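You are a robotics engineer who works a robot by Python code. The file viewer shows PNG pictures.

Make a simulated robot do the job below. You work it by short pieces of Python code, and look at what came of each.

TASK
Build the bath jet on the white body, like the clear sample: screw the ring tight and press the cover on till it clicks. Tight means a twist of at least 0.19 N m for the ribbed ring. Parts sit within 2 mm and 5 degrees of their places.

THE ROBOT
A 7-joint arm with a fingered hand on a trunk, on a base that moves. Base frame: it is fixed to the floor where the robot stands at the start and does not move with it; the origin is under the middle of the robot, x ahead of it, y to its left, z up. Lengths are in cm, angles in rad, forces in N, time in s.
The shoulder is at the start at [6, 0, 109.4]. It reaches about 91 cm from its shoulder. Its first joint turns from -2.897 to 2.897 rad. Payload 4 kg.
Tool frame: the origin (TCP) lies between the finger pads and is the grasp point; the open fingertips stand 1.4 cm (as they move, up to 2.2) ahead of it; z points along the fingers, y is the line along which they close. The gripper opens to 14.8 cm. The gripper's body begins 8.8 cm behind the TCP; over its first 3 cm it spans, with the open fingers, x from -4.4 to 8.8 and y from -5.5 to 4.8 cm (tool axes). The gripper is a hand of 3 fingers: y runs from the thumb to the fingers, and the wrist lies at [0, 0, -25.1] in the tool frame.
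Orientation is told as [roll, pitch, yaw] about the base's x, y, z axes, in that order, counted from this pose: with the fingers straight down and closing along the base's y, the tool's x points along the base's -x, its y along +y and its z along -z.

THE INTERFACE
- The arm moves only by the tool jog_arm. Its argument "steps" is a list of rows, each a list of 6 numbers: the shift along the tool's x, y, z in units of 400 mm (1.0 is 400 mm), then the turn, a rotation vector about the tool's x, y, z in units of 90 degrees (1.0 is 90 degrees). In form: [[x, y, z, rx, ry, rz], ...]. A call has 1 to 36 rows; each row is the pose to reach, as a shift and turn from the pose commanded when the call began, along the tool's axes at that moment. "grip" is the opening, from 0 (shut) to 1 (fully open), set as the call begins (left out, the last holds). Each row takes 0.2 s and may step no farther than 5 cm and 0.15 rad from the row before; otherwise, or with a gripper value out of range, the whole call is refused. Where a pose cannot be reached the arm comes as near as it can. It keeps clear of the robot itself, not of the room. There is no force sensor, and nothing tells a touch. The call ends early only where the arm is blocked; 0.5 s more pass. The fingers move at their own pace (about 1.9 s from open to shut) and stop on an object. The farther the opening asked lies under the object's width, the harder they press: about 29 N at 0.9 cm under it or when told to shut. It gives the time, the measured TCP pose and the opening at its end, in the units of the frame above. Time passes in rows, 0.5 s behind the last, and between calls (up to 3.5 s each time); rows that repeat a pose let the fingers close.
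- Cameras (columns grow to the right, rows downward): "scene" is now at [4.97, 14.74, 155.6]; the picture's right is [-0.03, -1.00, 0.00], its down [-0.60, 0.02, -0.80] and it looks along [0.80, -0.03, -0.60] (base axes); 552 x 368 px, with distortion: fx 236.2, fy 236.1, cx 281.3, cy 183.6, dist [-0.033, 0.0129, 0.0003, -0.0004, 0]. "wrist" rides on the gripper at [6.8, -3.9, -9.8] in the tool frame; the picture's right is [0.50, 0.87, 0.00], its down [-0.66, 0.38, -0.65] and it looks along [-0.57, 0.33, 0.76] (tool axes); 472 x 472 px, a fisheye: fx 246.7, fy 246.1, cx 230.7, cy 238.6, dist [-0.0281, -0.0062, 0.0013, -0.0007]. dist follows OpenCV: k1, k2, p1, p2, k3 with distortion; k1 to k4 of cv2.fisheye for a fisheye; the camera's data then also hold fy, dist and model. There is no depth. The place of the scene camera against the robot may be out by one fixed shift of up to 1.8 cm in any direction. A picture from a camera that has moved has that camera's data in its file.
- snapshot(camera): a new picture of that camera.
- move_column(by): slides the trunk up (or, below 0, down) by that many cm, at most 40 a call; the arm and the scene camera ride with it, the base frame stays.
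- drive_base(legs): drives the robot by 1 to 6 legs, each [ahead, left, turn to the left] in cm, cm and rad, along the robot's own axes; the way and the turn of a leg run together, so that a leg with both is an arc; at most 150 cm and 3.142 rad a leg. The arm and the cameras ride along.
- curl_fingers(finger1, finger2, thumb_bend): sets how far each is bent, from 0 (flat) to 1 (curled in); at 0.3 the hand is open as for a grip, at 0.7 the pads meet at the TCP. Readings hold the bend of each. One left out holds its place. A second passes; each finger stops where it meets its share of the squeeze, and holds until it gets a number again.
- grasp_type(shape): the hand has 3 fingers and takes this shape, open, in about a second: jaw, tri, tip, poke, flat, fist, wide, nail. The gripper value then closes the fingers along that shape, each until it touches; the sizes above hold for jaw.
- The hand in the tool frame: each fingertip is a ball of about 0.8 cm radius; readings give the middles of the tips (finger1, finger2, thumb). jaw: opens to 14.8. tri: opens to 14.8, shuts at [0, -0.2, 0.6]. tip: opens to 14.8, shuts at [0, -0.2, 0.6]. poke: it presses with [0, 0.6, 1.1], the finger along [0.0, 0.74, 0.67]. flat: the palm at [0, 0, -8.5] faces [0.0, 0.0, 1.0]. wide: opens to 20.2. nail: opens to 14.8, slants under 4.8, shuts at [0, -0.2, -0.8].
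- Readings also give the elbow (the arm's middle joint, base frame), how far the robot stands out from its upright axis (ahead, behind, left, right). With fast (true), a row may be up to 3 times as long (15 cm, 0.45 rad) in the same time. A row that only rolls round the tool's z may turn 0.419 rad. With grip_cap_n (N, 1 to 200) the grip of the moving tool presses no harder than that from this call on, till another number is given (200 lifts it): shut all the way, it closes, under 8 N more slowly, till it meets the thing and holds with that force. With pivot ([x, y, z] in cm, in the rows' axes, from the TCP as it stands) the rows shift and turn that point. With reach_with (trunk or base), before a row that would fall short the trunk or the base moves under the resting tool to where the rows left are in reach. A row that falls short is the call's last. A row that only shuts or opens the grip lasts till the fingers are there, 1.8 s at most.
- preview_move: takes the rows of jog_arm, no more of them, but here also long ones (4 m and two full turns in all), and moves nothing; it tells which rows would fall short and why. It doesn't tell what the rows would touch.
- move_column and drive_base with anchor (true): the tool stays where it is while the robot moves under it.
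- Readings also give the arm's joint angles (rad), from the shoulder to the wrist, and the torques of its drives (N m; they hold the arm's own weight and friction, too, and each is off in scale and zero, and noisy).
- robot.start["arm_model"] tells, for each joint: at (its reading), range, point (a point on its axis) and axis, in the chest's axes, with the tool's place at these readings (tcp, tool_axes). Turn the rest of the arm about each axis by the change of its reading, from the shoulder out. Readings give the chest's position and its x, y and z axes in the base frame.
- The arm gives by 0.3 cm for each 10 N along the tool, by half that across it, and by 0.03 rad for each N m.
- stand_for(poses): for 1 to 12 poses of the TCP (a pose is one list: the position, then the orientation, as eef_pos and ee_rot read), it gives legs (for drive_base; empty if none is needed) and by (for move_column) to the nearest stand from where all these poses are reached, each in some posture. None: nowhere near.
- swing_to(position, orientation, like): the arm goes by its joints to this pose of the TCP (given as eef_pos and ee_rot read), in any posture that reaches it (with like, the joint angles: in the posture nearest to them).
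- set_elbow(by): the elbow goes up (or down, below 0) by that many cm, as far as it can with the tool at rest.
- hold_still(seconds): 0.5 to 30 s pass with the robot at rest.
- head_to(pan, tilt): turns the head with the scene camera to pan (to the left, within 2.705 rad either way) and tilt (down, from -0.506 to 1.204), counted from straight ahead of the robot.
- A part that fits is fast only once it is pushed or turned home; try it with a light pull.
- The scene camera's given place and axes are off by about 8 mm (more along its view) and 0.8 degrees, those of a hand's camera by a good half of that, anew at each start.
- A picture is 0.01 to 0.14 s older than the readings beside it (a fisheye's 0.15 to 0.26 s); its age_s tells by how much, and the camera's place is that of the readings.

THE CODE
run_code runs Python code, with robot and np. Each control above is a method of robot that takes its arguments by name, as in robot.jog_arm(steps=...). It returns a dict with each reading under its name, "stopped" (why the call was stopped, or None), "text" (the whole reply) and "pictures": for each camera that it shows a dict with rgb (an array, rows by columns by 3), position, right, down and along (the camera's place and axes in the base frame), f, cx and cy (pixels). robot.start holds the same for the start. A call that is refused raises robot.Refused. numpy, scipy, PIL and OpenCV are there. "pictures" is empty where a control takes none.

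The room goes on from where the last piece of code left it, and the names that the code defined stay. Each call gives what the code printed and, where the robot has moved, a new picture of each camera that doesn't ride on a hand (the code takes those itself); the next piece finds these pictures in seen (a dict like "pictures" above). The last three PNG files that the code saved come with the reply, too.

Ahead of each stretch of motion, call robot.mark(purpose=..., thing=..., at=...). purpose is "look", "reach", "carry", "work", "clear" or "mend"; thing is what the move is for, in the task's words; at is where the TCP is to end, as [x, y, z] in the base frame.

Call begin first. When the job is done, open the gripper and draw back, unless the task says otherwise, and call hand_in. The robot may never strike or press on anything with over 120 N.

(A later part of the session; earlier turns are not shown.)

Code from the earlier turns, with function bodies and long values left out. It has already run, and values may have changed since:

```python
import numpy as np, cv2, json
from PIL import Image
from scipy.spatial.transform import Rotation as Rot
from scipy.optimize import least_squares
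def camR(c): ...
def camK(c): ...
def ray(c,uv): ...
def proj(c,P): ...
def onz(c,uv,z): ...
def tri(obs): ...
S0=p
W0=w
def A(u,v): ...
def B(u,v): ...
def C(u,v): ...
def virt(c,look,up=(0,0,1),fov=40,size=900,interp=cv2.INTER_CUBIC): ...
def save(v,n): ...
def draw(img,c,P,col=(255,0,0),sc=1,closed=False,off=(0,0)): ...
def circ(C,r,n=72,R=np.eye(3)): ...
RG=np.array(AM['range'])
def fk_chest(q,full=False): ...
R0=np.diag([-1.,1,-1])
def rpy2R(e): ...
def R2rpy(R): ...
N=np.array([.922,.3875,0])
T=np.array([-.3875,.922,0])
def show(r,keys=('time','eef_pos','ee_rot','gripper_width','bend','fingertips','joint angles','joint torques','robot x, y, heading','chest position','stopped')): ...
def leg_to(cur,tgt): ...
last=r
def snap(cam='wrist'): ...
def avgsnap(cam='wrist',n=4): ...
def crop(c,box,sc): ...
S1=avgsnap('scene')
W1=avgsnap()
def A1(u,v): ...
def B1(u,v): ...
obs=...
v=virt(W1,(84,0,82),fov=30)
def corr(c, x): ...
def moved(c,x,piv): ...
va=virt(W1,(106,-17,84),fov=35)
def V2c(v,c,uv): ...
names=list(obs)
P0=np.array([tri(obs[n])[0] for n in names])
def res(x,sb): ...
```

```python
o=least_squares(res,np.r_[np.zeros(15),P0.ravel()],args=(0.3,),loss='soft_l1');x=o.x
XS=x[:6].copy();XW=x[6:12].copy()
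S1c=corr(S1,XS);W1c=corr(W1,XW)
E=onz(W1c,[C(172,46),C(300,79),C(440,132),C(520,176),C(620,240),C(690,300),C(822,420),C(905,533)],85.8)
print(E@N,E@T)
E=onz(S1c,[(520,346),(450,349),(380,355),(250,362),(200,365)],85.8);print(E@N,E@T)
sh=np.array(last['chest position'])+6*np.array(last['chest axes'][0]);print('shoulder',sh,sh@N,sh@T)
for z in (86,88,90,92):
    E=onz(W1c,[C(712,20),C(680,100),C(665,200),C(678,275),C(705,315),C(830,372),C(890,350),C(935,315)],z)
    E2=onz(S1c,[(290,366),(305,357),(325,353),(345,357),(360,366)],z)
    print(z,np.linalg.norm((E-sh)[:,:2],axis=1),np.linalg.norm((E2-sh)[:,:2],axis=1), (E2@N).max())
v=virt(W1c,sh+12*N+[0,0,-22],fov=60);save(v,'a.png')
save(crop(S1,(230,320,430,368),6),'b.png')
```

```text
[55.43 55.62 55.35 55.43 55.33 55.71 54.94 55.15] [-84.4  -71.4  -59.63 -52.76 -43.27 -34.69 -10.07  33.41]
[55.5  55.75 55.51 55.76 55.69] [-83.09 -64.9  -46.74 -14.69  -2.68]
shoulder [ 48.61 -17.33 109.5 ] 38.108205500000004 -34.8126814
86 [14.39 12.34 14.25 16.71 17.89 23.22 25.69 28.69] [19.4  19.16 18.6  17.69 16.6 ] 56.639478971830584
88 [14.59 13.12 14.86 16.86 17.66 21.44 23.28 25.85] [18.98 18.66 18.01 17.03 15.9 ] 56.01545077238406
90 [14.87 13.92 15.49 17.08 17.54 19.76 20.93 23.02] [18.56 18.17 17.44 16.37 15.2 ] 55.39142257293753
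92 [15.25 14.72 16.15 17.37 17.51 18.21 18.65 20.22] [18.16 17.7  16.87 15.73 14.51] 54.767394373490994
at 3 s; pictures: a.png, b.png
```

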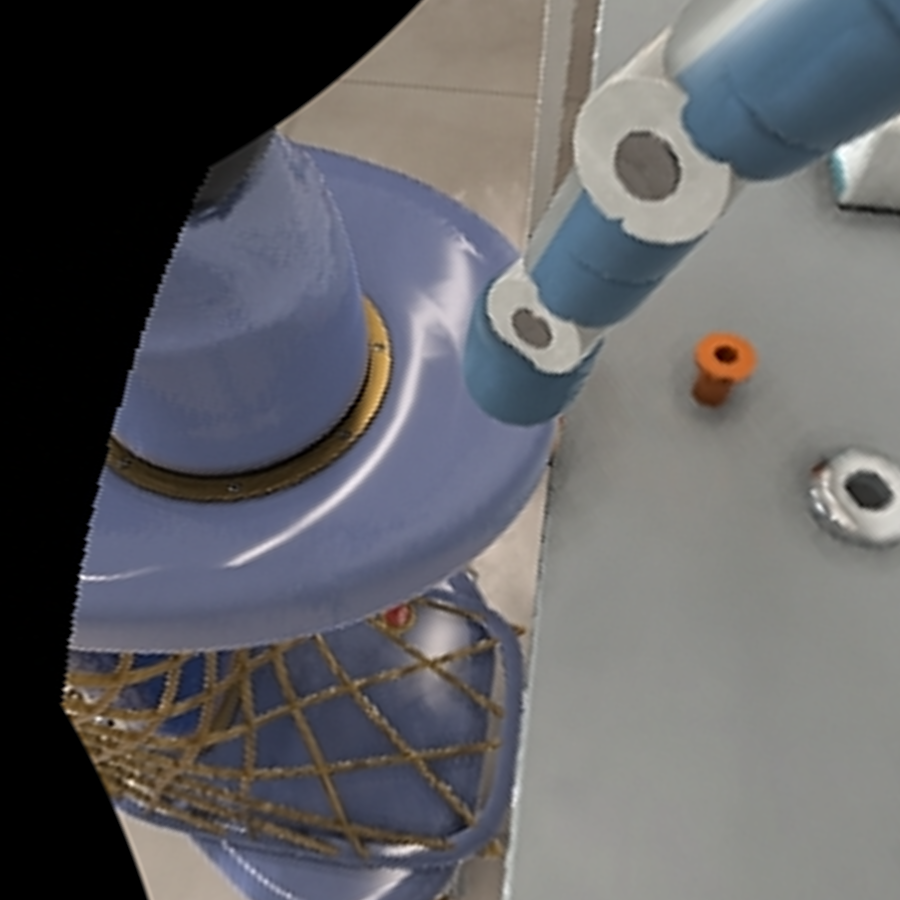

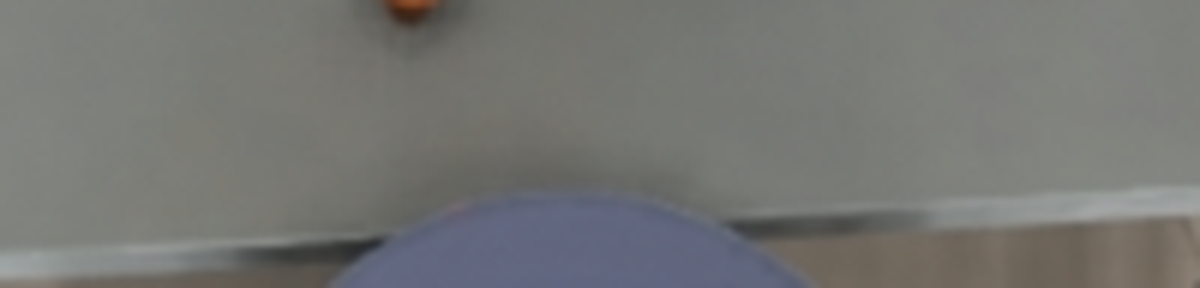

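```python
hp=np.array(last['eef_pos'])-3.5*N+6*T
robot.mark(purpose='reach',thing='bath jet parts on the table',at=[float(a) for a in hp])
last=robot.drive_base(legs=[[-3.5,6,0]]);show(last)
def pose(r): return np.array(r['eef_pos'],float),rpy2R(r['ee_rot'])
CMD=list(pose(last))
from scipy.spatial.transform import Slerp
from scipy.interpolate import CubicSpline, PchipInterpolator
def plan(wps,vmax=4.0,wmax=0.13,rollmax=None,start=None,nmin=2,smooth=True):
    """waypoints (pos,R) -> list of poses, eased in and out"""
    p0,Rs=start or CMD
    Ps=[p0]+[np.array(w[0],float) for w in wps];Rr=[Rs]+[w[1] for w in wps]
    L=[0]
    for i in range(1,len(Ps)):
        a=Rot.from_matrix(Rr[i-1].T@Rr[i]).magnitude()
        L.append(L[-1]+max(np.linalg.norm(Ps[i]-Ps[i-1])/vmax,a/wmax,1e-3))
    sl=Slerp(L,Rot.from_matrix(np.array(Rr)))
    f=PchipInterpolator(L,np.array(Ps)) if (smooth and len(Ps)>2) else (lambda u:np.array([np.interp(u,L,np.array(Ps)[:,k]) for k in range(3)]))
    n=max(nmin,int(np.ceil(L[-1]))+(2 if L[-1]>2 else 1))
    while True:
        wgt=np.minimum(1,np.minimum(np.arange(n)+1,n-np.arange(n))/2.5)
        u=np.cumsum(wgt)/wgt.sum()*L[-1];u[-1]=L[-1]
        out=[(np.array(f(x)),sl(min(x,L[-1])).as_matrix()) for x in u]
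        pp=[(p0,Rs)]+out
        if all(np.linalg.norm(pp[i+1][0]-pp[i][0])<=min(4.9,vmax*1.2) and Rot.from_matrix(pp[i][1].T@pp[i+1][1]).magnitude()<=wmax*1.12 for i in range(n)): return out
        n+=1
def rows_of(poses,start=None):
    p0,Rs=start or CMD
    return [[float(a) for a in np.r_[Rs.T@(p-p0)/40,Rot.from_matrix(Rs.T@R).as_rotvec()/(np.pi/2)]] for p,R in poses]
def run(poses,quiet=False,**kw):
    global last,CMD
    for i in range(0,len(poses),36):
        ch=poses[i:i+36]
        last=robot.jog_arm(steps=rows_of(ch),**(kw if i==0 else {}))
        if last['stopped']:
            print('STOPPED',last['text']);CMD=list(pose(last));return last
        CMD=[ch[-1][0].copy(),ch[-1][1].copy()]
    pm,Rm=pose(last)
    if not quiet:
        show(last,('time','eef_pos','ee_rot','gripper_width','bend','fingertips','joint angles','joint torques','chest position'))
    print('meas-cmd',pm-CMD[0],np.degrees(Rot.from_matrix(Rm@CMD[1].T).as_rotvec()))
    return last
def prev(poses):
    k=max(1,int(np.ceil(len(poses)/36)));ps=poses[::-1][::k][::-1]
    print(robot.preview_move(steps=rows_of(ps))['text'])
def nt(n,t,z): return n*N/np.linalg.norm(N)+t*T/np.linalg.norm(T)+np.array([0,0,z])
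def Rz(a): return Rot.from_rotvec([0,0,a]).as_matrix()
def Rdown(yaw): return Rz(yaw)@R0
CAMT=np.array([6.8,-3.9,-9.8])
def mark(pu,th,at): robot.mark(purpose=pu,thing=th,at=[round(float(a),1) for a in at])
az=np.arctan2(N[1],N[0])
def lookpose(campos,azim,tilt):
    R=Rot.from_rotvec(-tilt*np.array([-np.sin(azim),np.cos(azim),0])).as_matrix()@Rdown(azim-np.radians(30))
    return campos-R@CAMT,R
pL,RL=lookpose(nt(69.5,-69.5,96),az,np.radians(55))
print(pL@N,pL@T,pL[2],RL[:,2])
for tp in ([7.1,4.1,.6],[-7.1,4.1,.6],[0,-8.2,.6],[0,0,-25.1],[8.8,-5.5,-11.8]):
    P=pL+RL@np.array(tp);print(tp,round(P@N,1),round(P@T,1),round(P[2],1))
pl=plan([(pL,RL)]);print(len(pl));prev(pl)
```

```text
time 4.5
eef_pos [71.48, -22.38, 114.28]
ee_rot [0.0, 0.001, 0.394]
gripper_width 14.8
bend [0.3, 0.3, 0.3]
fingertips [[7.15, 4.09, 0.61], [-7.09, 4.12, 0.64], [0.01, -8.14, 0.6]]
joint angles [-0.147, -0.26, -0.703, 1.984, -0.171, 1.361, -2.075]
joint torques [0.18, -2.76, 1.35, -4.23, -0.15, 0.01, 0.07]
robot x, y, heading [37.55, -15.92, 0.398]
chest position [37.47, -15.49, 109.46]
stopped None
82.03379262025388 -69.53085181411922 96.80026147355359 [ 0.76  0.32 -0.57]
[7.1, 4.1, 0.6] 80.2 -62.4 93.1
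[-7.1, 4.1, 0.6] 87.2 -69.5 103.2
[0, -8.2, 0.6] 80.2 -76.6 93.1
[0, 0, -25.1] 61.5 -69.5 111.2
[8.8, -5.5, -11.8] 66.4 -69.9 95.1
12
every row is in reach
fingertips at the last pose, as now bent (base frame): [[98.0, -26.6, 93.2], [107.2, -30.4, 103.3], [103.5, -39.7, 93.2]]
at 5 s; pictures: scene
```

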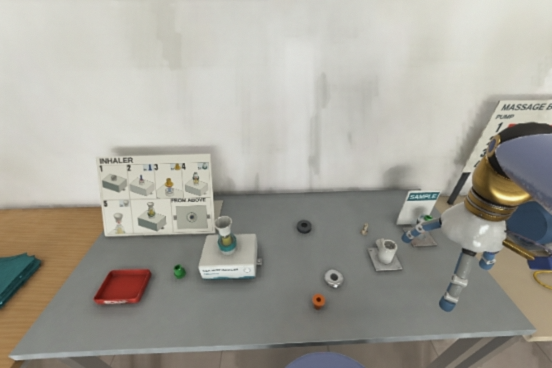

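```python
S2=avgsnap('scene');W2=avgsnap()
mark('look','clear sample',pL)
run(pl)
W3=avgsnap(n=6)
save(crop(W3,(0,0,472,472),2),'a.png')
W3c=corr(W3,XW)
v=virt(W3c,(108,-29.2,91.5),fov=45);save(v,'b.png')
```

```text
time 7.5
eef_pos [102.59, -32.59, 96.91]
ee_rot [0.611, -0.788, -0.381]
gripper_width 14.8
bend [0.3, 0.3, 0.3]
fingertips [[7.15, 4.09, 0.61], [-7.09, 4.12, 0.64], [0.01, -8.14, 0.6]]
joint angles [1.471, 0.817, 0.679, 1.709, 1.002, 0.407, -3.021]
joint torques [0.43, -17.97, 4.04, -3.09, 0.48, 0.35, 0.03]
chest position [37.66, -15.48, 109.5]
meas-cmd [ 0.04 -0.28  0.11] [-0.33  0.17  0.19]
at 7 s; pictures: scene, a.png, b.png
```

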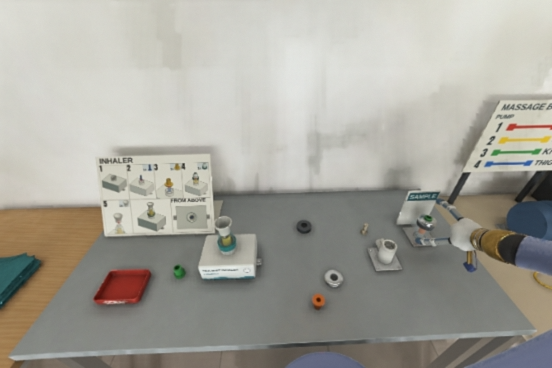

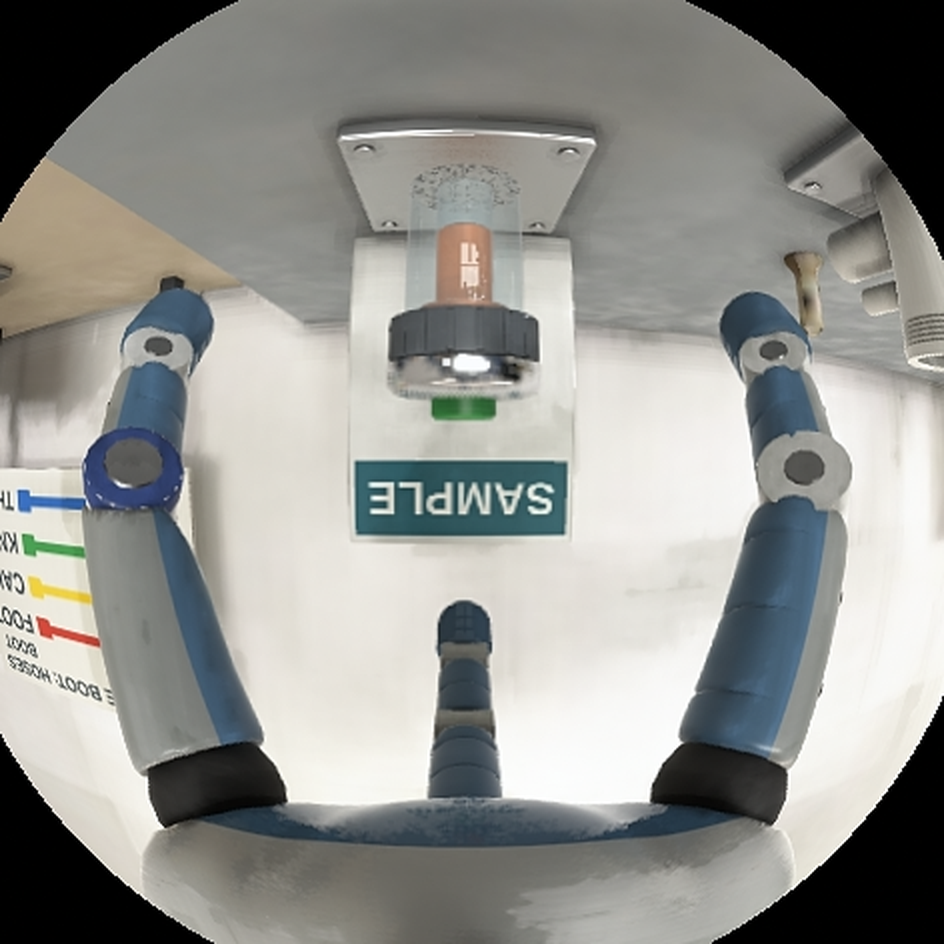

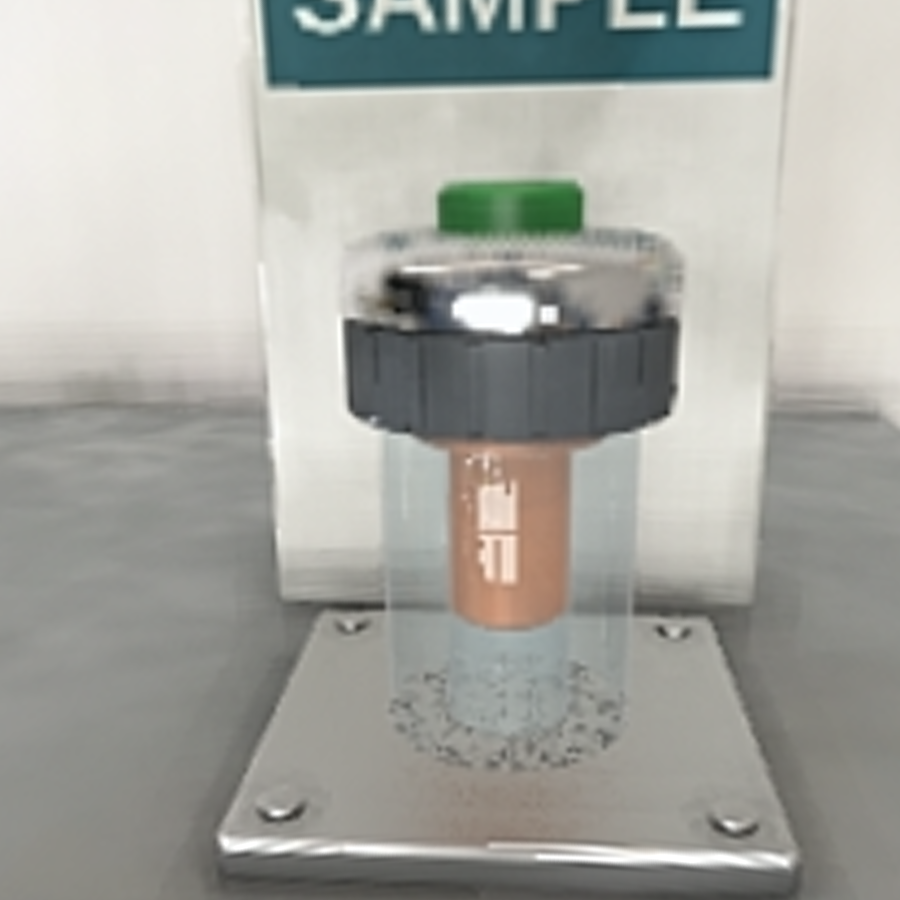

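```python
v=virt(W3c,(101,-12,89.5),fov=45);save(v,'a.png')
v=virt(W3c,(108,-29.2,91),fov=24);save(v,'b.png')
S3=avgsnap('scene',8)
save(crop(S3,(285,185,455,320),7),'c.png')
```

```text
at 7 s; pictures: a.png, b.png, c.png
```

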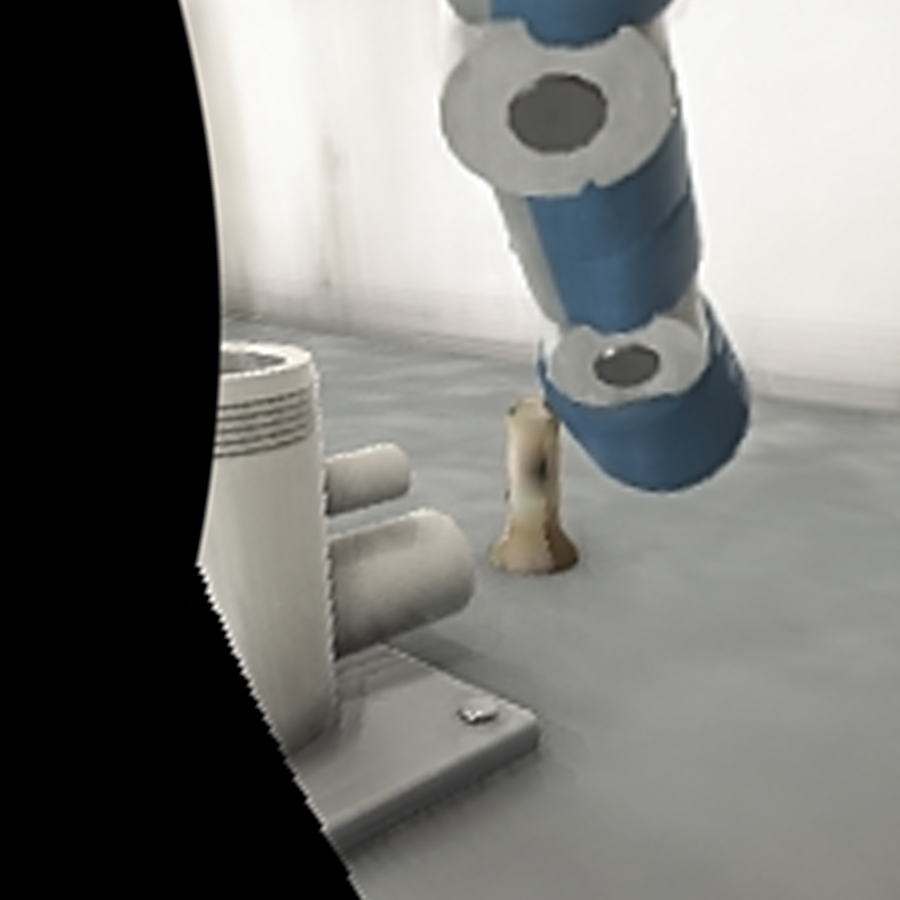

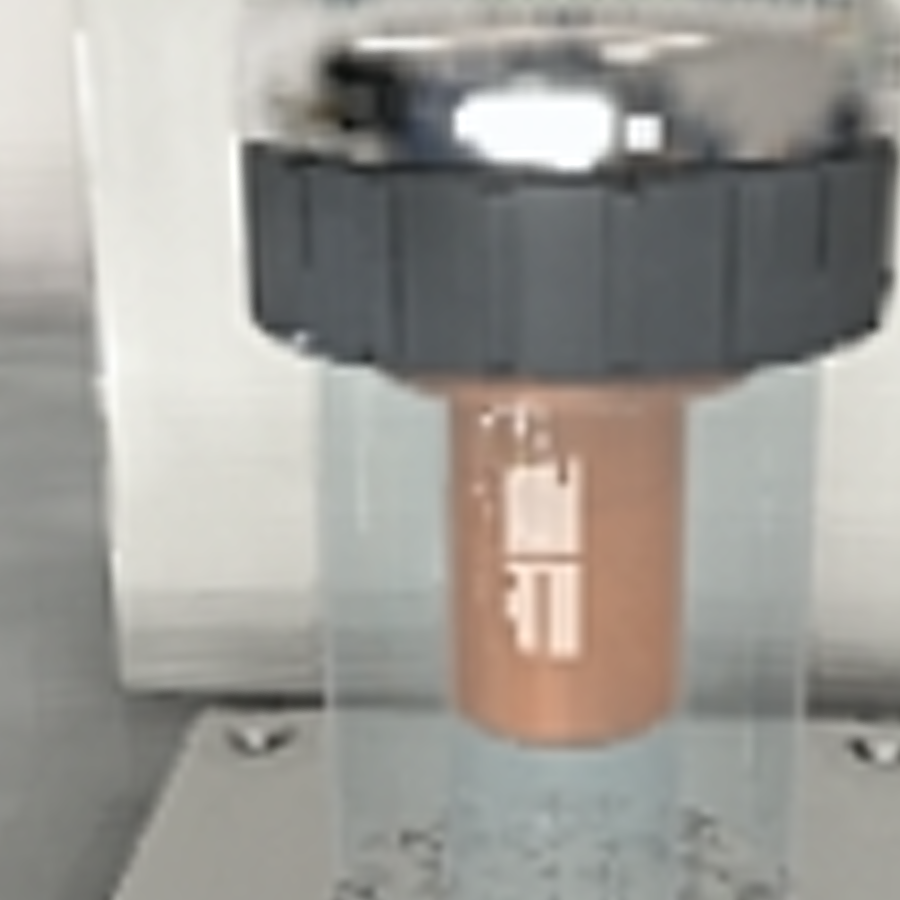

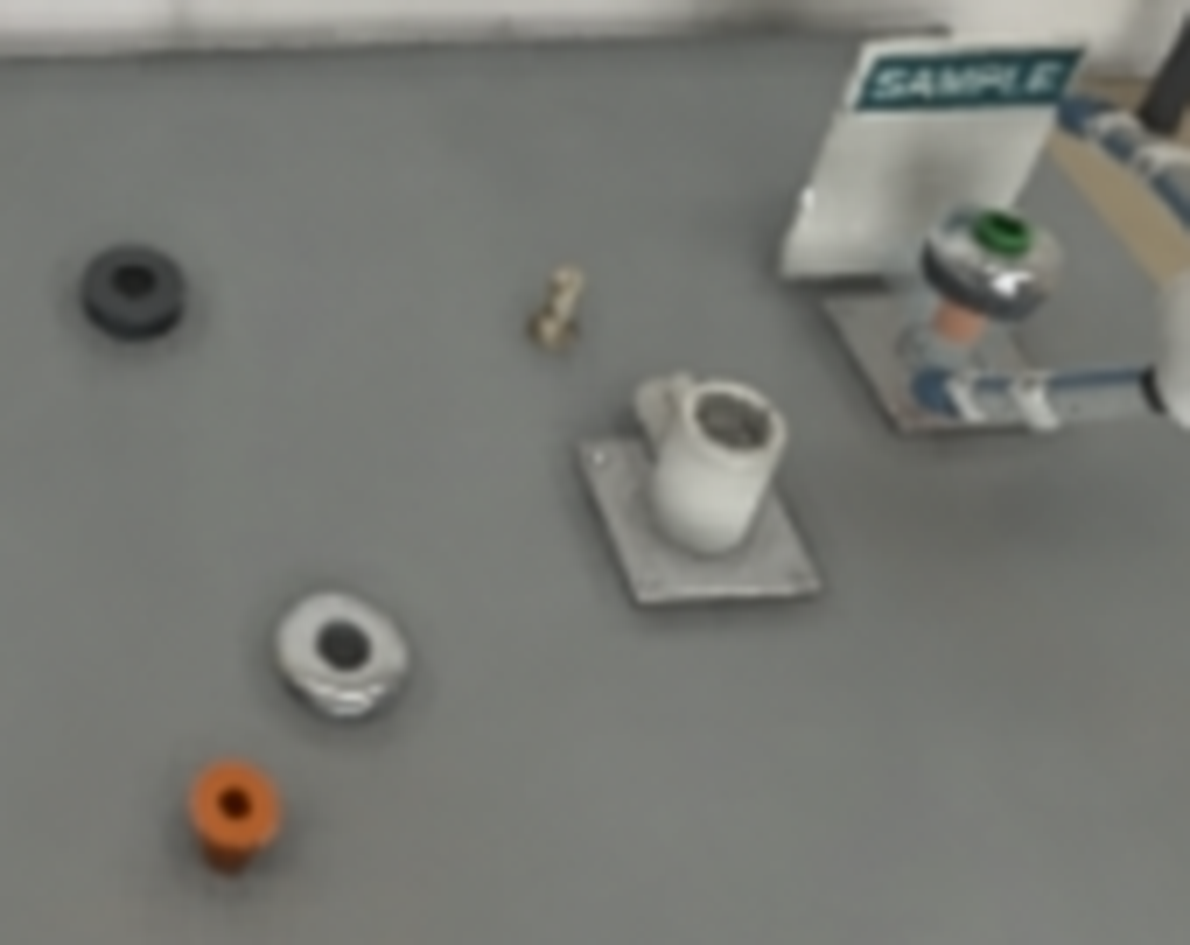

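```python
v3=virt(W3,(108,-29.2,94),fov=60,size=1100);save(v3,'a.png')
v2=virt(W2,(101,-22,90),fov=40,size=1100);save(v2,'b.png')
v1=virt(W1,(99,-22,90),fov=40,size=1100);save(v1,'c.png')
```

```text
at 7 s; pictures: a.png, b.png, c.png
```

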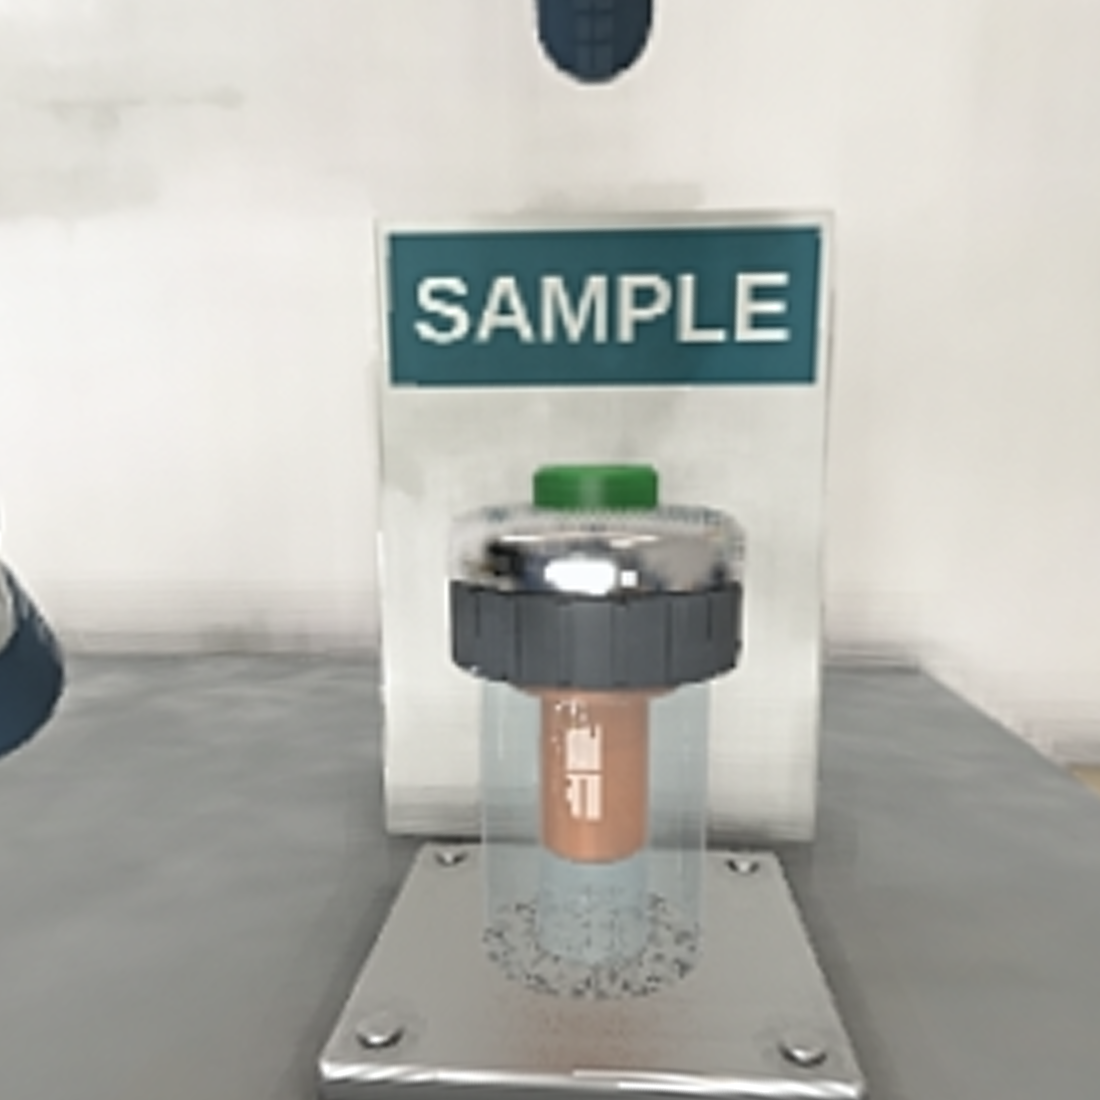

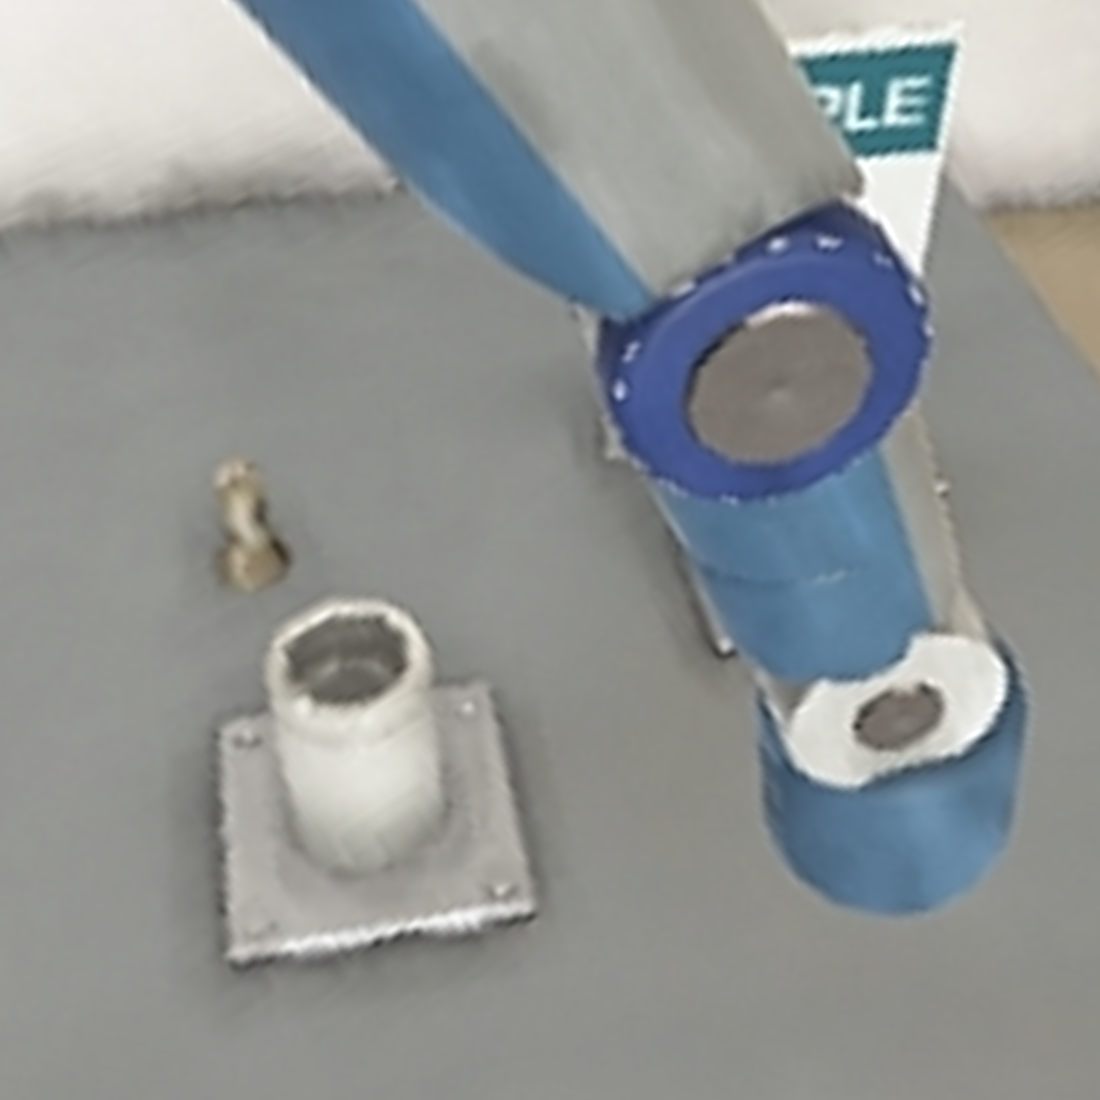

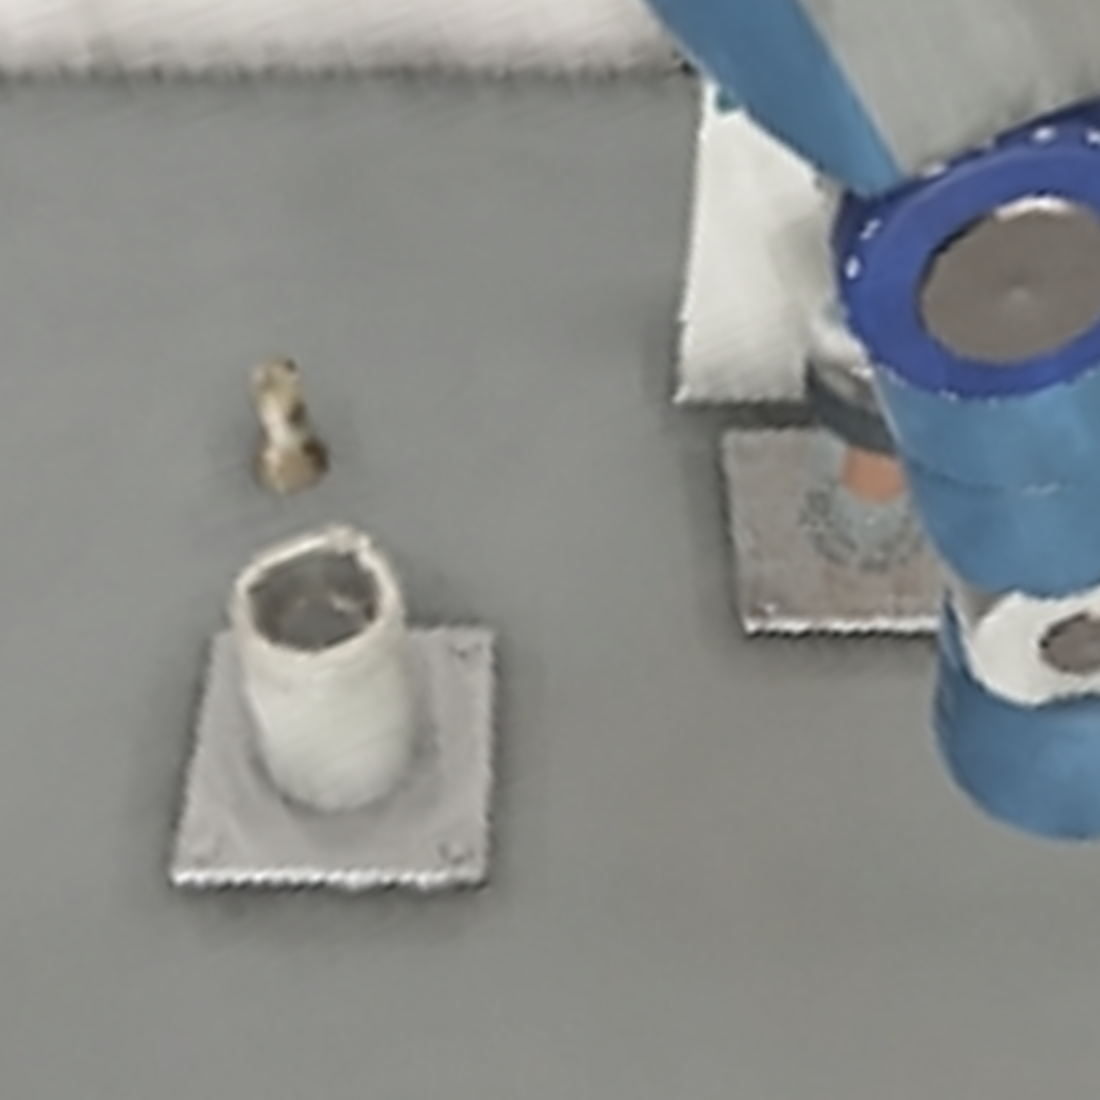

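```python
def A3(u,v): return (285+(u+.5)/7-.5,185+(v+.5)/7-.5)
v3b=virt(W3c,(101,-12,89.5),fov=45)
def V(v,c,uv): return (c,V2c(v,c,uv))
obs['ring']+=[(S3,A3(132,282))];obs['cover']+=[(S3,A3(343,646))];obs['orange']+=[(S3,A3(235,803))]
obs['body']+=[(S3,A3(732,421)),V(v2,W2,(348,660))]
obs['brass']+=[(S3,A3(568,276)),V(v2,W2,(237,470)),(W3,V2c(v3b,W3c,(532,407)))]
obs['plateFL']+=[(S3,A3(640,598)),V(v2,W2,(231,955))]
obs['plateFR']+=[(S3,A3(820,587)),V(v2,W2,(534,908))]
obs['plateBR']=[V(v1,W1,(494,630)),V(v2,W2,(489,682)),(W3,V2c(v3b,W3c,(538,718)))]
obs['screwBR']=[V(v1,W1,(464,648)),V(v2,W2,(466,708)),(W3,V2c(v3b,W3c,(477,711)))]
obs['sampFL']+=[(S3,A3(903,428)),V(v3,W3,(320,1068)),V(v2,W2,(722,648))]
obs['sampBL']+=[(S3,A3(820,300)),V(v3,W3,(424,844))]
obs['signBL']+=[(S3,A3(783,275)),V(v3,W3,(388,835))]
obs['tealTR']=[(S1,A1(1113,65)),(S3,A3(1084,48)),V(v3,W3,(821,225)),V(v2,W2,(957,40)),(S0,A(879,190))]
obs['tealBR']=[(S1,A1(1088,115)),(S3,A3(1056,101)),V(v3,W3,(816,381)),V(v2,W2,(938,150)),(S0,A(872,235))]
obs['tealBL']=[(S1,A1(875,129)),(S3,A3(852,112)),V(v3,W3,(391,384)),V(v1,W1,(718,113)),(S0,A(733,272))]
obs['samp']+=[(S3,A3(1004,228)),V(v3,W3,(595,466))]
def bundle(obs,verbose=True):
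    names=list(obs);P0=np.array([tri(obs[n])[0] for n in names])
    cams=[]
    for n in names:
        for c,uv in obs[n]:
            if not any(c is d for d in cams): cams.append(c)
    nc=len(cams);ci={id(c):i for i,c in enumerate(cams)}
    by=[[] for c in cams]
    for i,n in enumerate(names):
        for c,uv in obs[n]: by[ci[id(c)]].append((i,uv))
    def res(x):
        r=[];P=x[12+6*nc:].reshape(-1,3)
        for j,c in enumerate(cams):
            cc=corr(c,(x[:6] if c['model']!='fisheye' else x[6:12])+x[12+6*j:18+6*j])
            r.append(((proj(cc,P[[a for a,b in by[j]]])-np.array([b for a,b in by[j]]))/0.5).ravel())
        e=x[12:12+6*nc].reshape(-1,6)/np.array([.08]*3+[.002]*3)
        return np.r_[np.concatenate(r),x[:3]/1.2,x[3:6]/.014,x[6:9]/.35,x[9:12]/.007,e.ravel()]
    o=least_squares(res,np.r_[np.zeros(12+6*nc),P0.ravel()],loss='soft_l1',x_scale='jac');x=o.x
    cov=np.linalg.inv(o.jac.T@o.jac);sd=np.sqrt(np.diag(cov))
    P=dict(zip(names,x[12+6*nc:].reshape(-1,3)))
    print('cost',o.cost,'scene',x[:3],np.degrees(x[3:6]),'wrist',x[6:9],np.degrees(x[9:12]),'sd',sd[6:9],np.degrees(sd[9:12]))
    if verbose:
        for i,n in enumerate(names): print(n,P[n],round(P[n]@N,1),round(P[n]@T,1),sd[12+6*nc+3*i:15+6*nc+3*i])
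    return x[:6],x[6:12],P
XS,XW,PP=bundle(obs)
```

```text
cost 38.24866304137631 scene [ 1.33  1.91 -0.58] [0.1  0.57 0.36] wrist [ 0.02 -0.05 -0.03] [-0.5  -0.61 -0.53] sd [0.29 0.25 0.21] [0.26 0.25 0.29]
ring [98.63 11.94 86.36] 95.6 -27.2 [0.4  0.3  0.44]
cover [80.47 -3.01 86.1 ] 73.0 -34.0 [0.33 0.29 0.4 ]
orange [70.38 -0.17 88.67] 64.8 -27.4 [0.33 0.3  0.39]
body [ 93.53 -17.95  92.95] 79.3 -52.8 [0.3  0.27 0.34]
brass [104.13 -10.43  89.73] 92.0 -50.0 [0.32 0.28 0.32]
green [65.19 44.39 88.5 ] 77.3 15.7 [0.43 0.42 0.69]
samp [108.55 -30.12  95.79] 88.4 -69.8 [0.36 0.28 0.26]
plateFL [ 87.8  -15.65  86.03] 74.9 -48.5 [0.32 0.29 0.39]
plateFR [ 91.15 -23.75  86.02] 74.8 -57.2 [0.33 0.29 0.4 ]
sampFL [102.44 -27.99  86.15] 83.6 -65.5 [0.3  0.28 0.29]
sampBL [110.91 -24.51  85.98] 92.8 -65.6 [0.37 0.28 0.31]
signBL [112.38 -22.41  85.36] 94.9 -64.2 [0.39 0.29 0.32]
tabFR [ 83.7  -57.18  85.6 ] 55.0 -85.2 [0.36 0.44 0.45]
plateBR [ 99.41 -20.47  85.98] 83.7 -57.4 [0.3 0.3 0.3]
screwBR [ 98.34 -19.91  86.05] 83.0 -56.5 [0.3  0.3  0.31]
tealTR [116.63 -32.95 101.93] 94.8 -75.6 [0.37 0.27 0.25]
tealBR [116.82 -32.98  98.  ] 94.9 -75.7 [0.38 0.27 0.26]
tealBL [112.32 -22.67  97.84] 94.8 -64.4 [0.33 0.27 0.27]
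at 7 s; pictures: none, as the robot has not moved
```

```python
W3c=corr(W3,XW);SA=PP['samp']
vs=virt(W3c,(SA[0],SA[1],W3c['position'][2]),fov=70,size=1400)
D=np.linalg.norm((SA-W3c['position'])[:2]);print(D,W3c['position'],vs['f'])
img=vs['rgb'][600:1350,450:950].copy();img=cv2.resize(img,None,fx=2,fy=2,interpolation=cv2.INTER_CUBIC);save(img,'a.png')
def sz(u,v,r): # picture a.png -> height at the near edge of radius r, lateral at axis
    U=(u+.5)/2-.5+450;Vv=(v+.5)/2-.5+600
    return (U-vs['cx'])/vs['f']*D, W3c['position'][2]-(Vv-vs['cy'])/vs['f']*(D-r)
```

```text
19.103573622429643 [ 90.91 -37.45  96.02] 999.7036047194803
at 7 s; pictures: a.png
```

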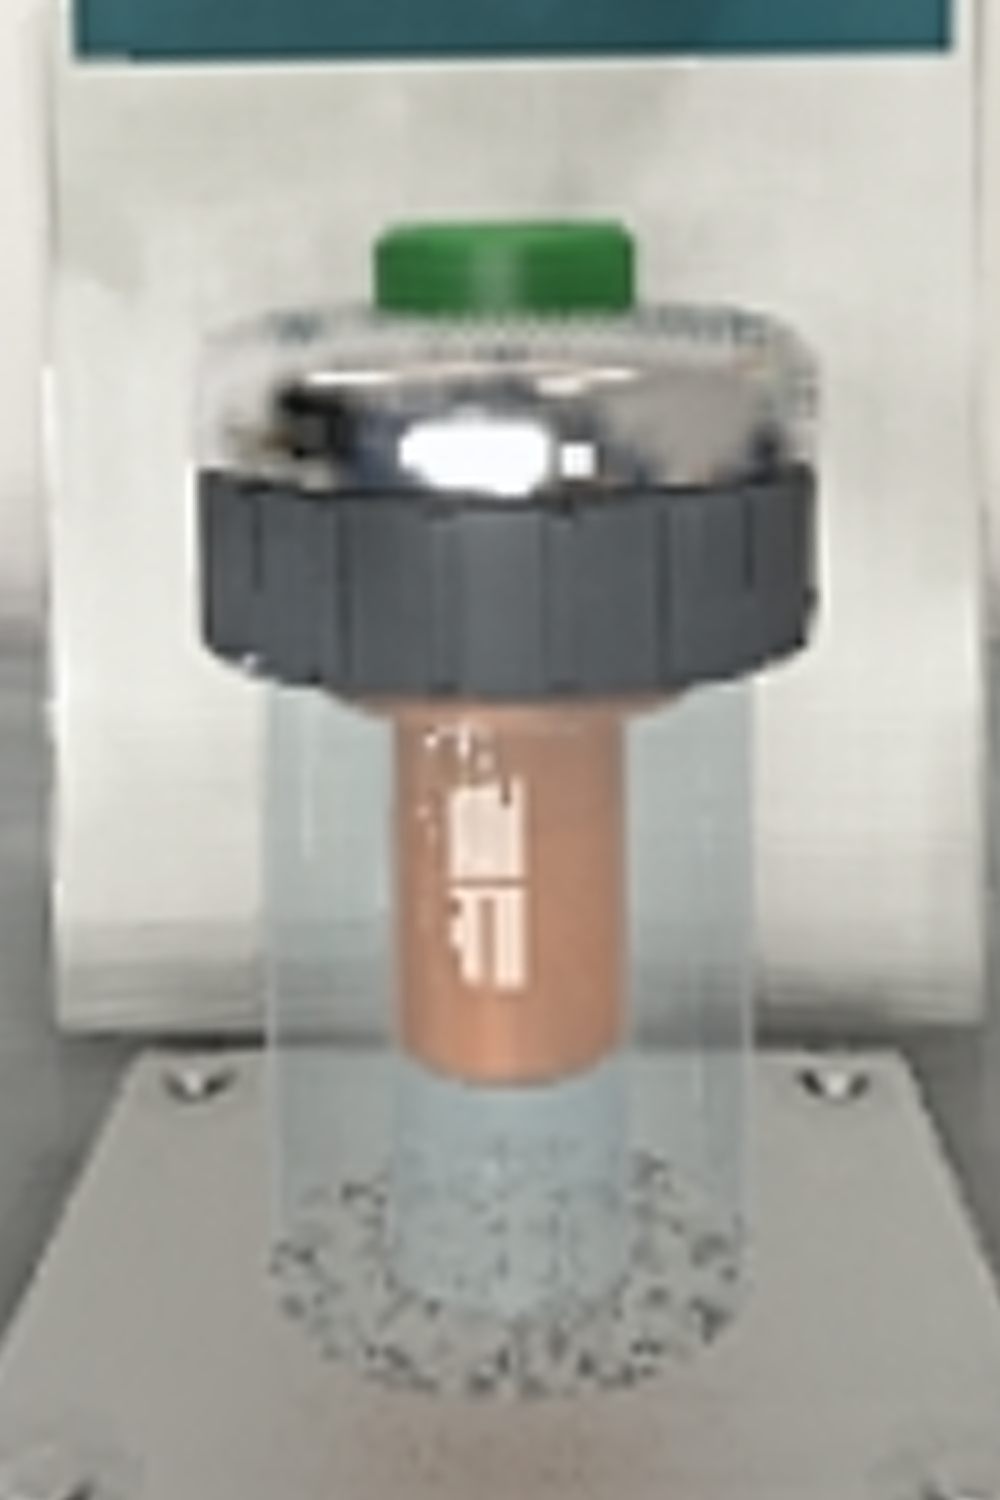

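```python
for n,a,b in [('green',375,636),('cover',198,818),('ring',200,815),('body',268,757),('stem',396,627)]:
    print(n,'dia',round(sz(b,0,0)[0]-sz(a,0,0)[0],2))
for n,vv,r_ in [('green top',222,0),('cover top',315,1.3),('cover bottom',497,2.9),('ring bottom',698,2.9),('flange under',730,1.65),('stem end',1088,1.1),('body foot',1398,2.3)]:
    print(n,round(sz(0,vv,r_)[1],2))
import copy
def ik_info(p,R): 
    return robot.preview_move(steps=rows_of([(p,R)]))['text']
print(np.round(RG,2))
for yaw in (-0.5,0,0.4,0.9):
    pl=plan([(nt(70,-60,108),Rot.from_rotvec([0,0,0]).as_matrix()@lookpose(np.zeros(3),az+yaw/2,np.radians(25))[1]),(PP['orange']+[0,0,8],Rdown(yaw))]);print(yaw,len(pl));prev(pl)
```

```text
green dia 2.49
cover dia 5.92
ring dia 5.88
body dia 4.67
stem dia 2.21
green top 95.8
cover top 94.99
cover bottom 93.61
ring bottom 91.98
flange under 91.39
stem end 88.02
body foot 85.94
[[-2.86  2.86]
 [-1.47  2.06]
 [-2.57  2.57]
 [ 0.03  2.57]
 [-2.86  2.86]
 [-2.01  2.01]
 [-3.    3.  ]]
-0.5 17
every row is in reach
fingertips at the last pose, as now bent (base frame): [[66.0, 6.7, 96.2], [78.5, -0.1, 96.2], [66.3, -7.5, 96.2]]
0 17
every row is in reach
fingertips at the last pose, as now bent (base frame): [[63.2, 3.8, 96.2], [77.4, 3.8, 96.2], [70.3, -8.5, 96.2]]
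0.4 17
every row is in reach
fingertips at the last pose, as now bent (base frame): [[62.1, 0.7, 96.2], [75.2, 6.3, 96.2], [73.5, -7.8, 96.2]]
0.9 17
every row is in reach
fingertips at the last pose, as now bent (base frame): [[62.6, -3.3, 96.2], [71.5, 7.8, 96.2], [76.7, -5.4, 96.2]]
at 7 s; pictures: scene
```

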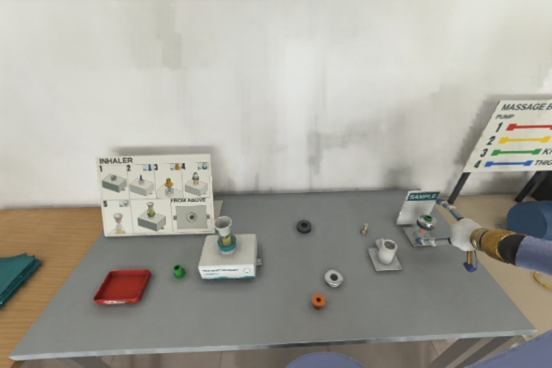

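```python
ZT=85.3
OBS={'sample':(PP['samp'][:2],3.1,96),'body':(PP['body'][:2],2.5,93.1),'brass':(PP['brass'][:2],1.2,90),'inhaler':(np.array([74.5,31.]),3.5,104)}
def clear(poses,r=8.2,skip=()):
    pts=np.array([[r*.866,r*.5,1],[-r*.866,r*.5,1],[0,-r,1],[r*.8,r*.46,-4],[-r*.8,r*.46,-4],[0,-r*.92,-4],[8.8,-5,-9]])
    out={}
    for n,(c,rad,top) in OBS.items():
        if n in skip: continue
        m=99
        for p_,R in poses:
            Q=p_+pts@R.T
            dr=np.maximum(0,np.linalg.norm(Q[:,:2]-c,axis=1)-rad);dz=np.maximum(0,Q[:,2]-top)
            m=min(m,np.hypot(dr,dz).min()-1)
        out[n]=round(m,1)
    out['table']=round(min((p_+pts@R.T)[:,2].min() for p_,R in poses)-.8-ZT,1)
    print(out)
YAW=-0.4;RD=Rdown(YAW)
p1=nt(75.5,-51,101)
mid=Slerp([0,1],Rot.from_matrix([CMD[1],RD]))(0.4).as_matrix()
pl=plan([(nt(77,-65,102),mid),(p1,RD)]);print(len(pl));clear(pl);prev(pl)
mark('reach','orange insert',PP['orange'])
run(pl)
W4=avgsnap();save(crop(W4,(0,0,472,472),2),'a.png')
v4=virt(corr(W4,XW),PP['body']-[0,0,3],fov=40);save(v4,'b.png')
```

```text
10
{'sample': np.float64(6.6), 'body': np.float64(5.4), 'brass': np.float64(11.8), 'inhaler': np.float64(38.9), 'table': np.float64(7.7)}
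every row is in reach
fingertips at the last pose, as now bent (base frame): [[84.3, -11.3, 100.5], [97.4, -16.8, 100.5], [86.1, -25.4, 100.5]]
time 9.9
eef_pos [89.02, -18.0, 101.04]
ee_rot [-0.001, -0.006, -0.397]
gripper_width 14.8
bend [0.3, 0.3, 0.3]
fingertips [[7.15, 4.09, 0.61], [-7.09, 4.12, 0.64], [0.01, -8.14, 0.6]]
joint angles [0.525, 0.391, 0.035, 1.702, -0.019, 1.045, -1.264]
joint torques [0.4, -14.94, 0.17, -4.1, 0.08, 0.13, 0.02]
chest position [37.59, -15.53, 109.38]
meas-cmd [-0.34 -0.24  0.04] [-0.19 -0.29  0.17]
at 10 s; pictures: scene, a.png, b.png
```

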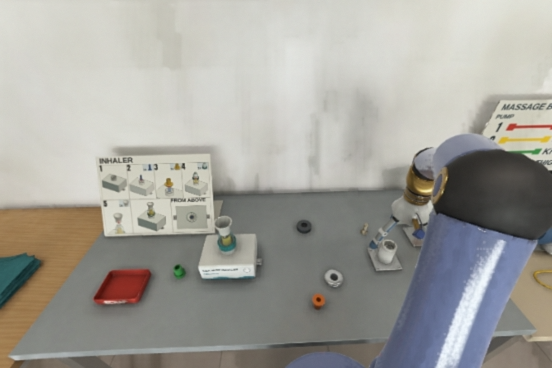

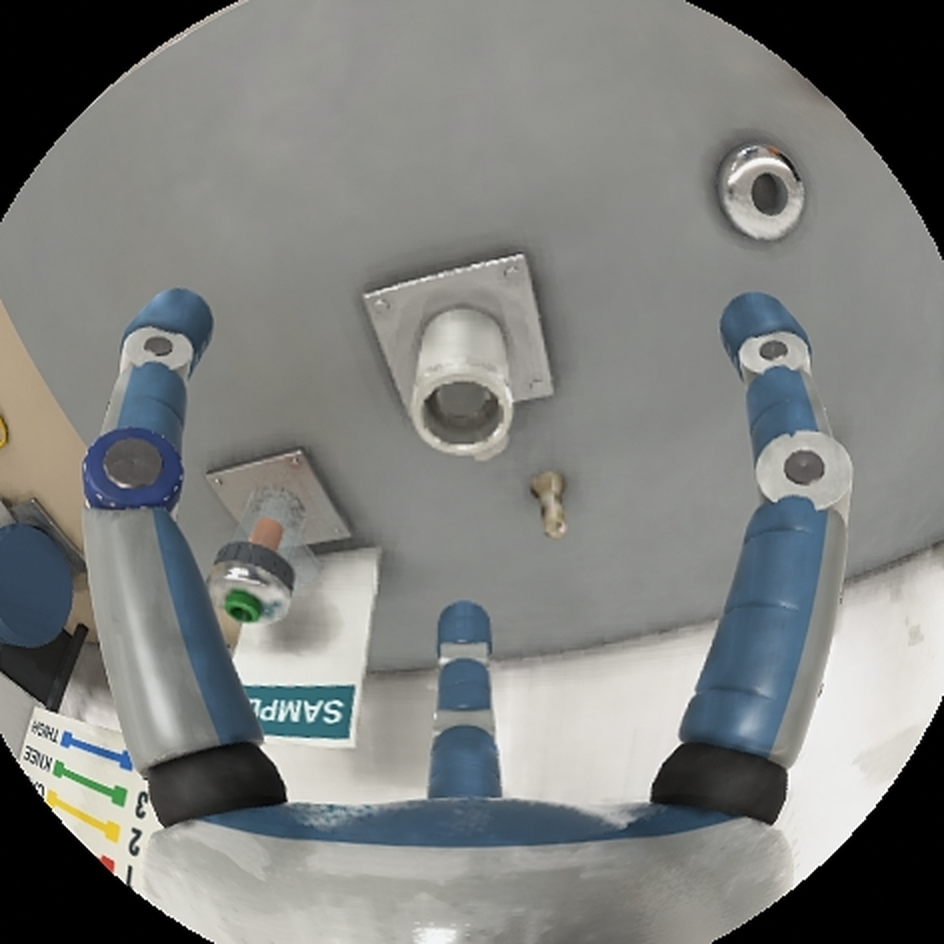

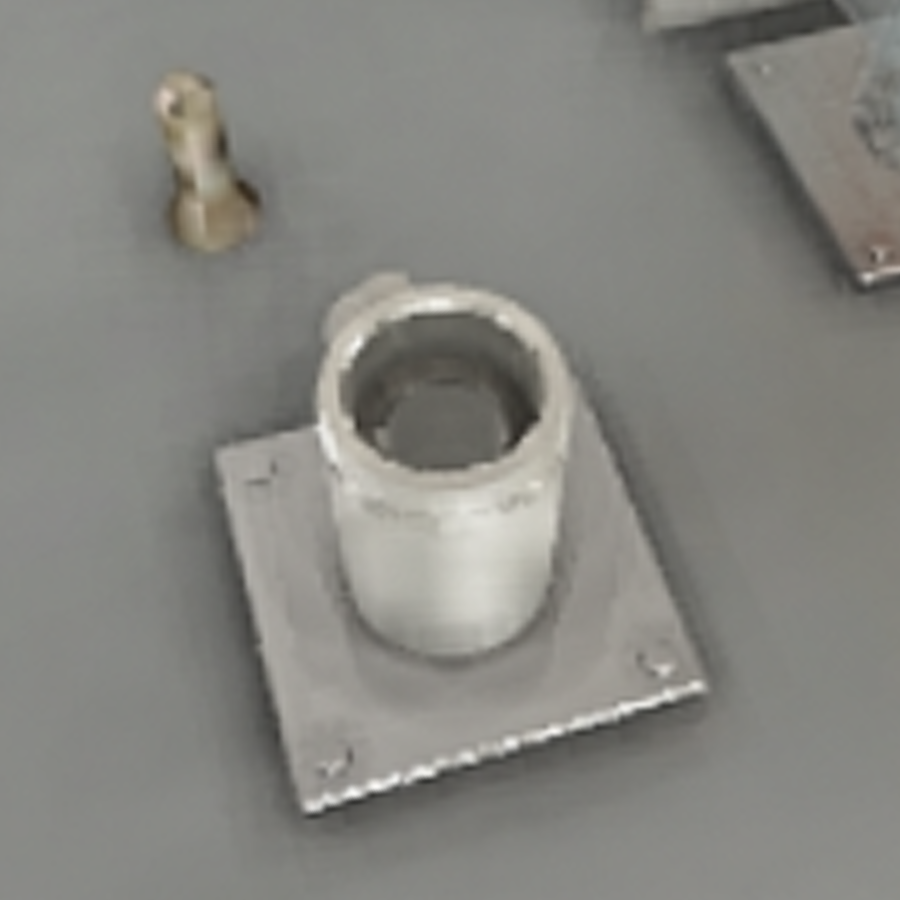

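```python
off=pose(last)[0]-CMD[0]
p2=np.r_[PP['orange'][:2],94.5]-off
pl=plan([(nt(68,-36,99.5),RD),(p2,RD)]);print(len(pl));clear(pl)
run(pl,grip=6.5/14.8,grip_cap_n=10)
W5=avgsnap();save(crop(W5,(0,0,472,472),2),'a.png')
v5=virt(corr(W5,XW),PP['orange']-[0,0,1.5],fov=30);save(v5,'b.png')
```

```text
9
{'sample': np.float64(15.3), 'body': np.float64(6.0), 'brass': np.float64(12.0), 'inhaler': np.float64(21.4), 'table': np.float64(7.4)}
time 12.1
eef_pos [70.6, -0.1, 94.47]
ee_rot [0.0, -0.002, -0.398]
gripper_width 6.53
bend [0.53, 0.53, 0.52]
fingertips [[3.56, 2.02, 0.7], [-3.51, 1.99, 0.59], [0.04, -4.14, 0.59]]
joint angles [0.176, 0.106, 0.237, 2.358, -0.044, 0.677, -0.686]
joint torques [0.42, -9.79, -0.07, -3.01, 0.05, 0.12, 0.07]
chest position [37.61, -15.53, 109.38]
meas-cmd [-0.13 -0.17  0.01] [-0.04 -0.11  0.11]
at 12 s; pictures: scene, a.png, b.png
```

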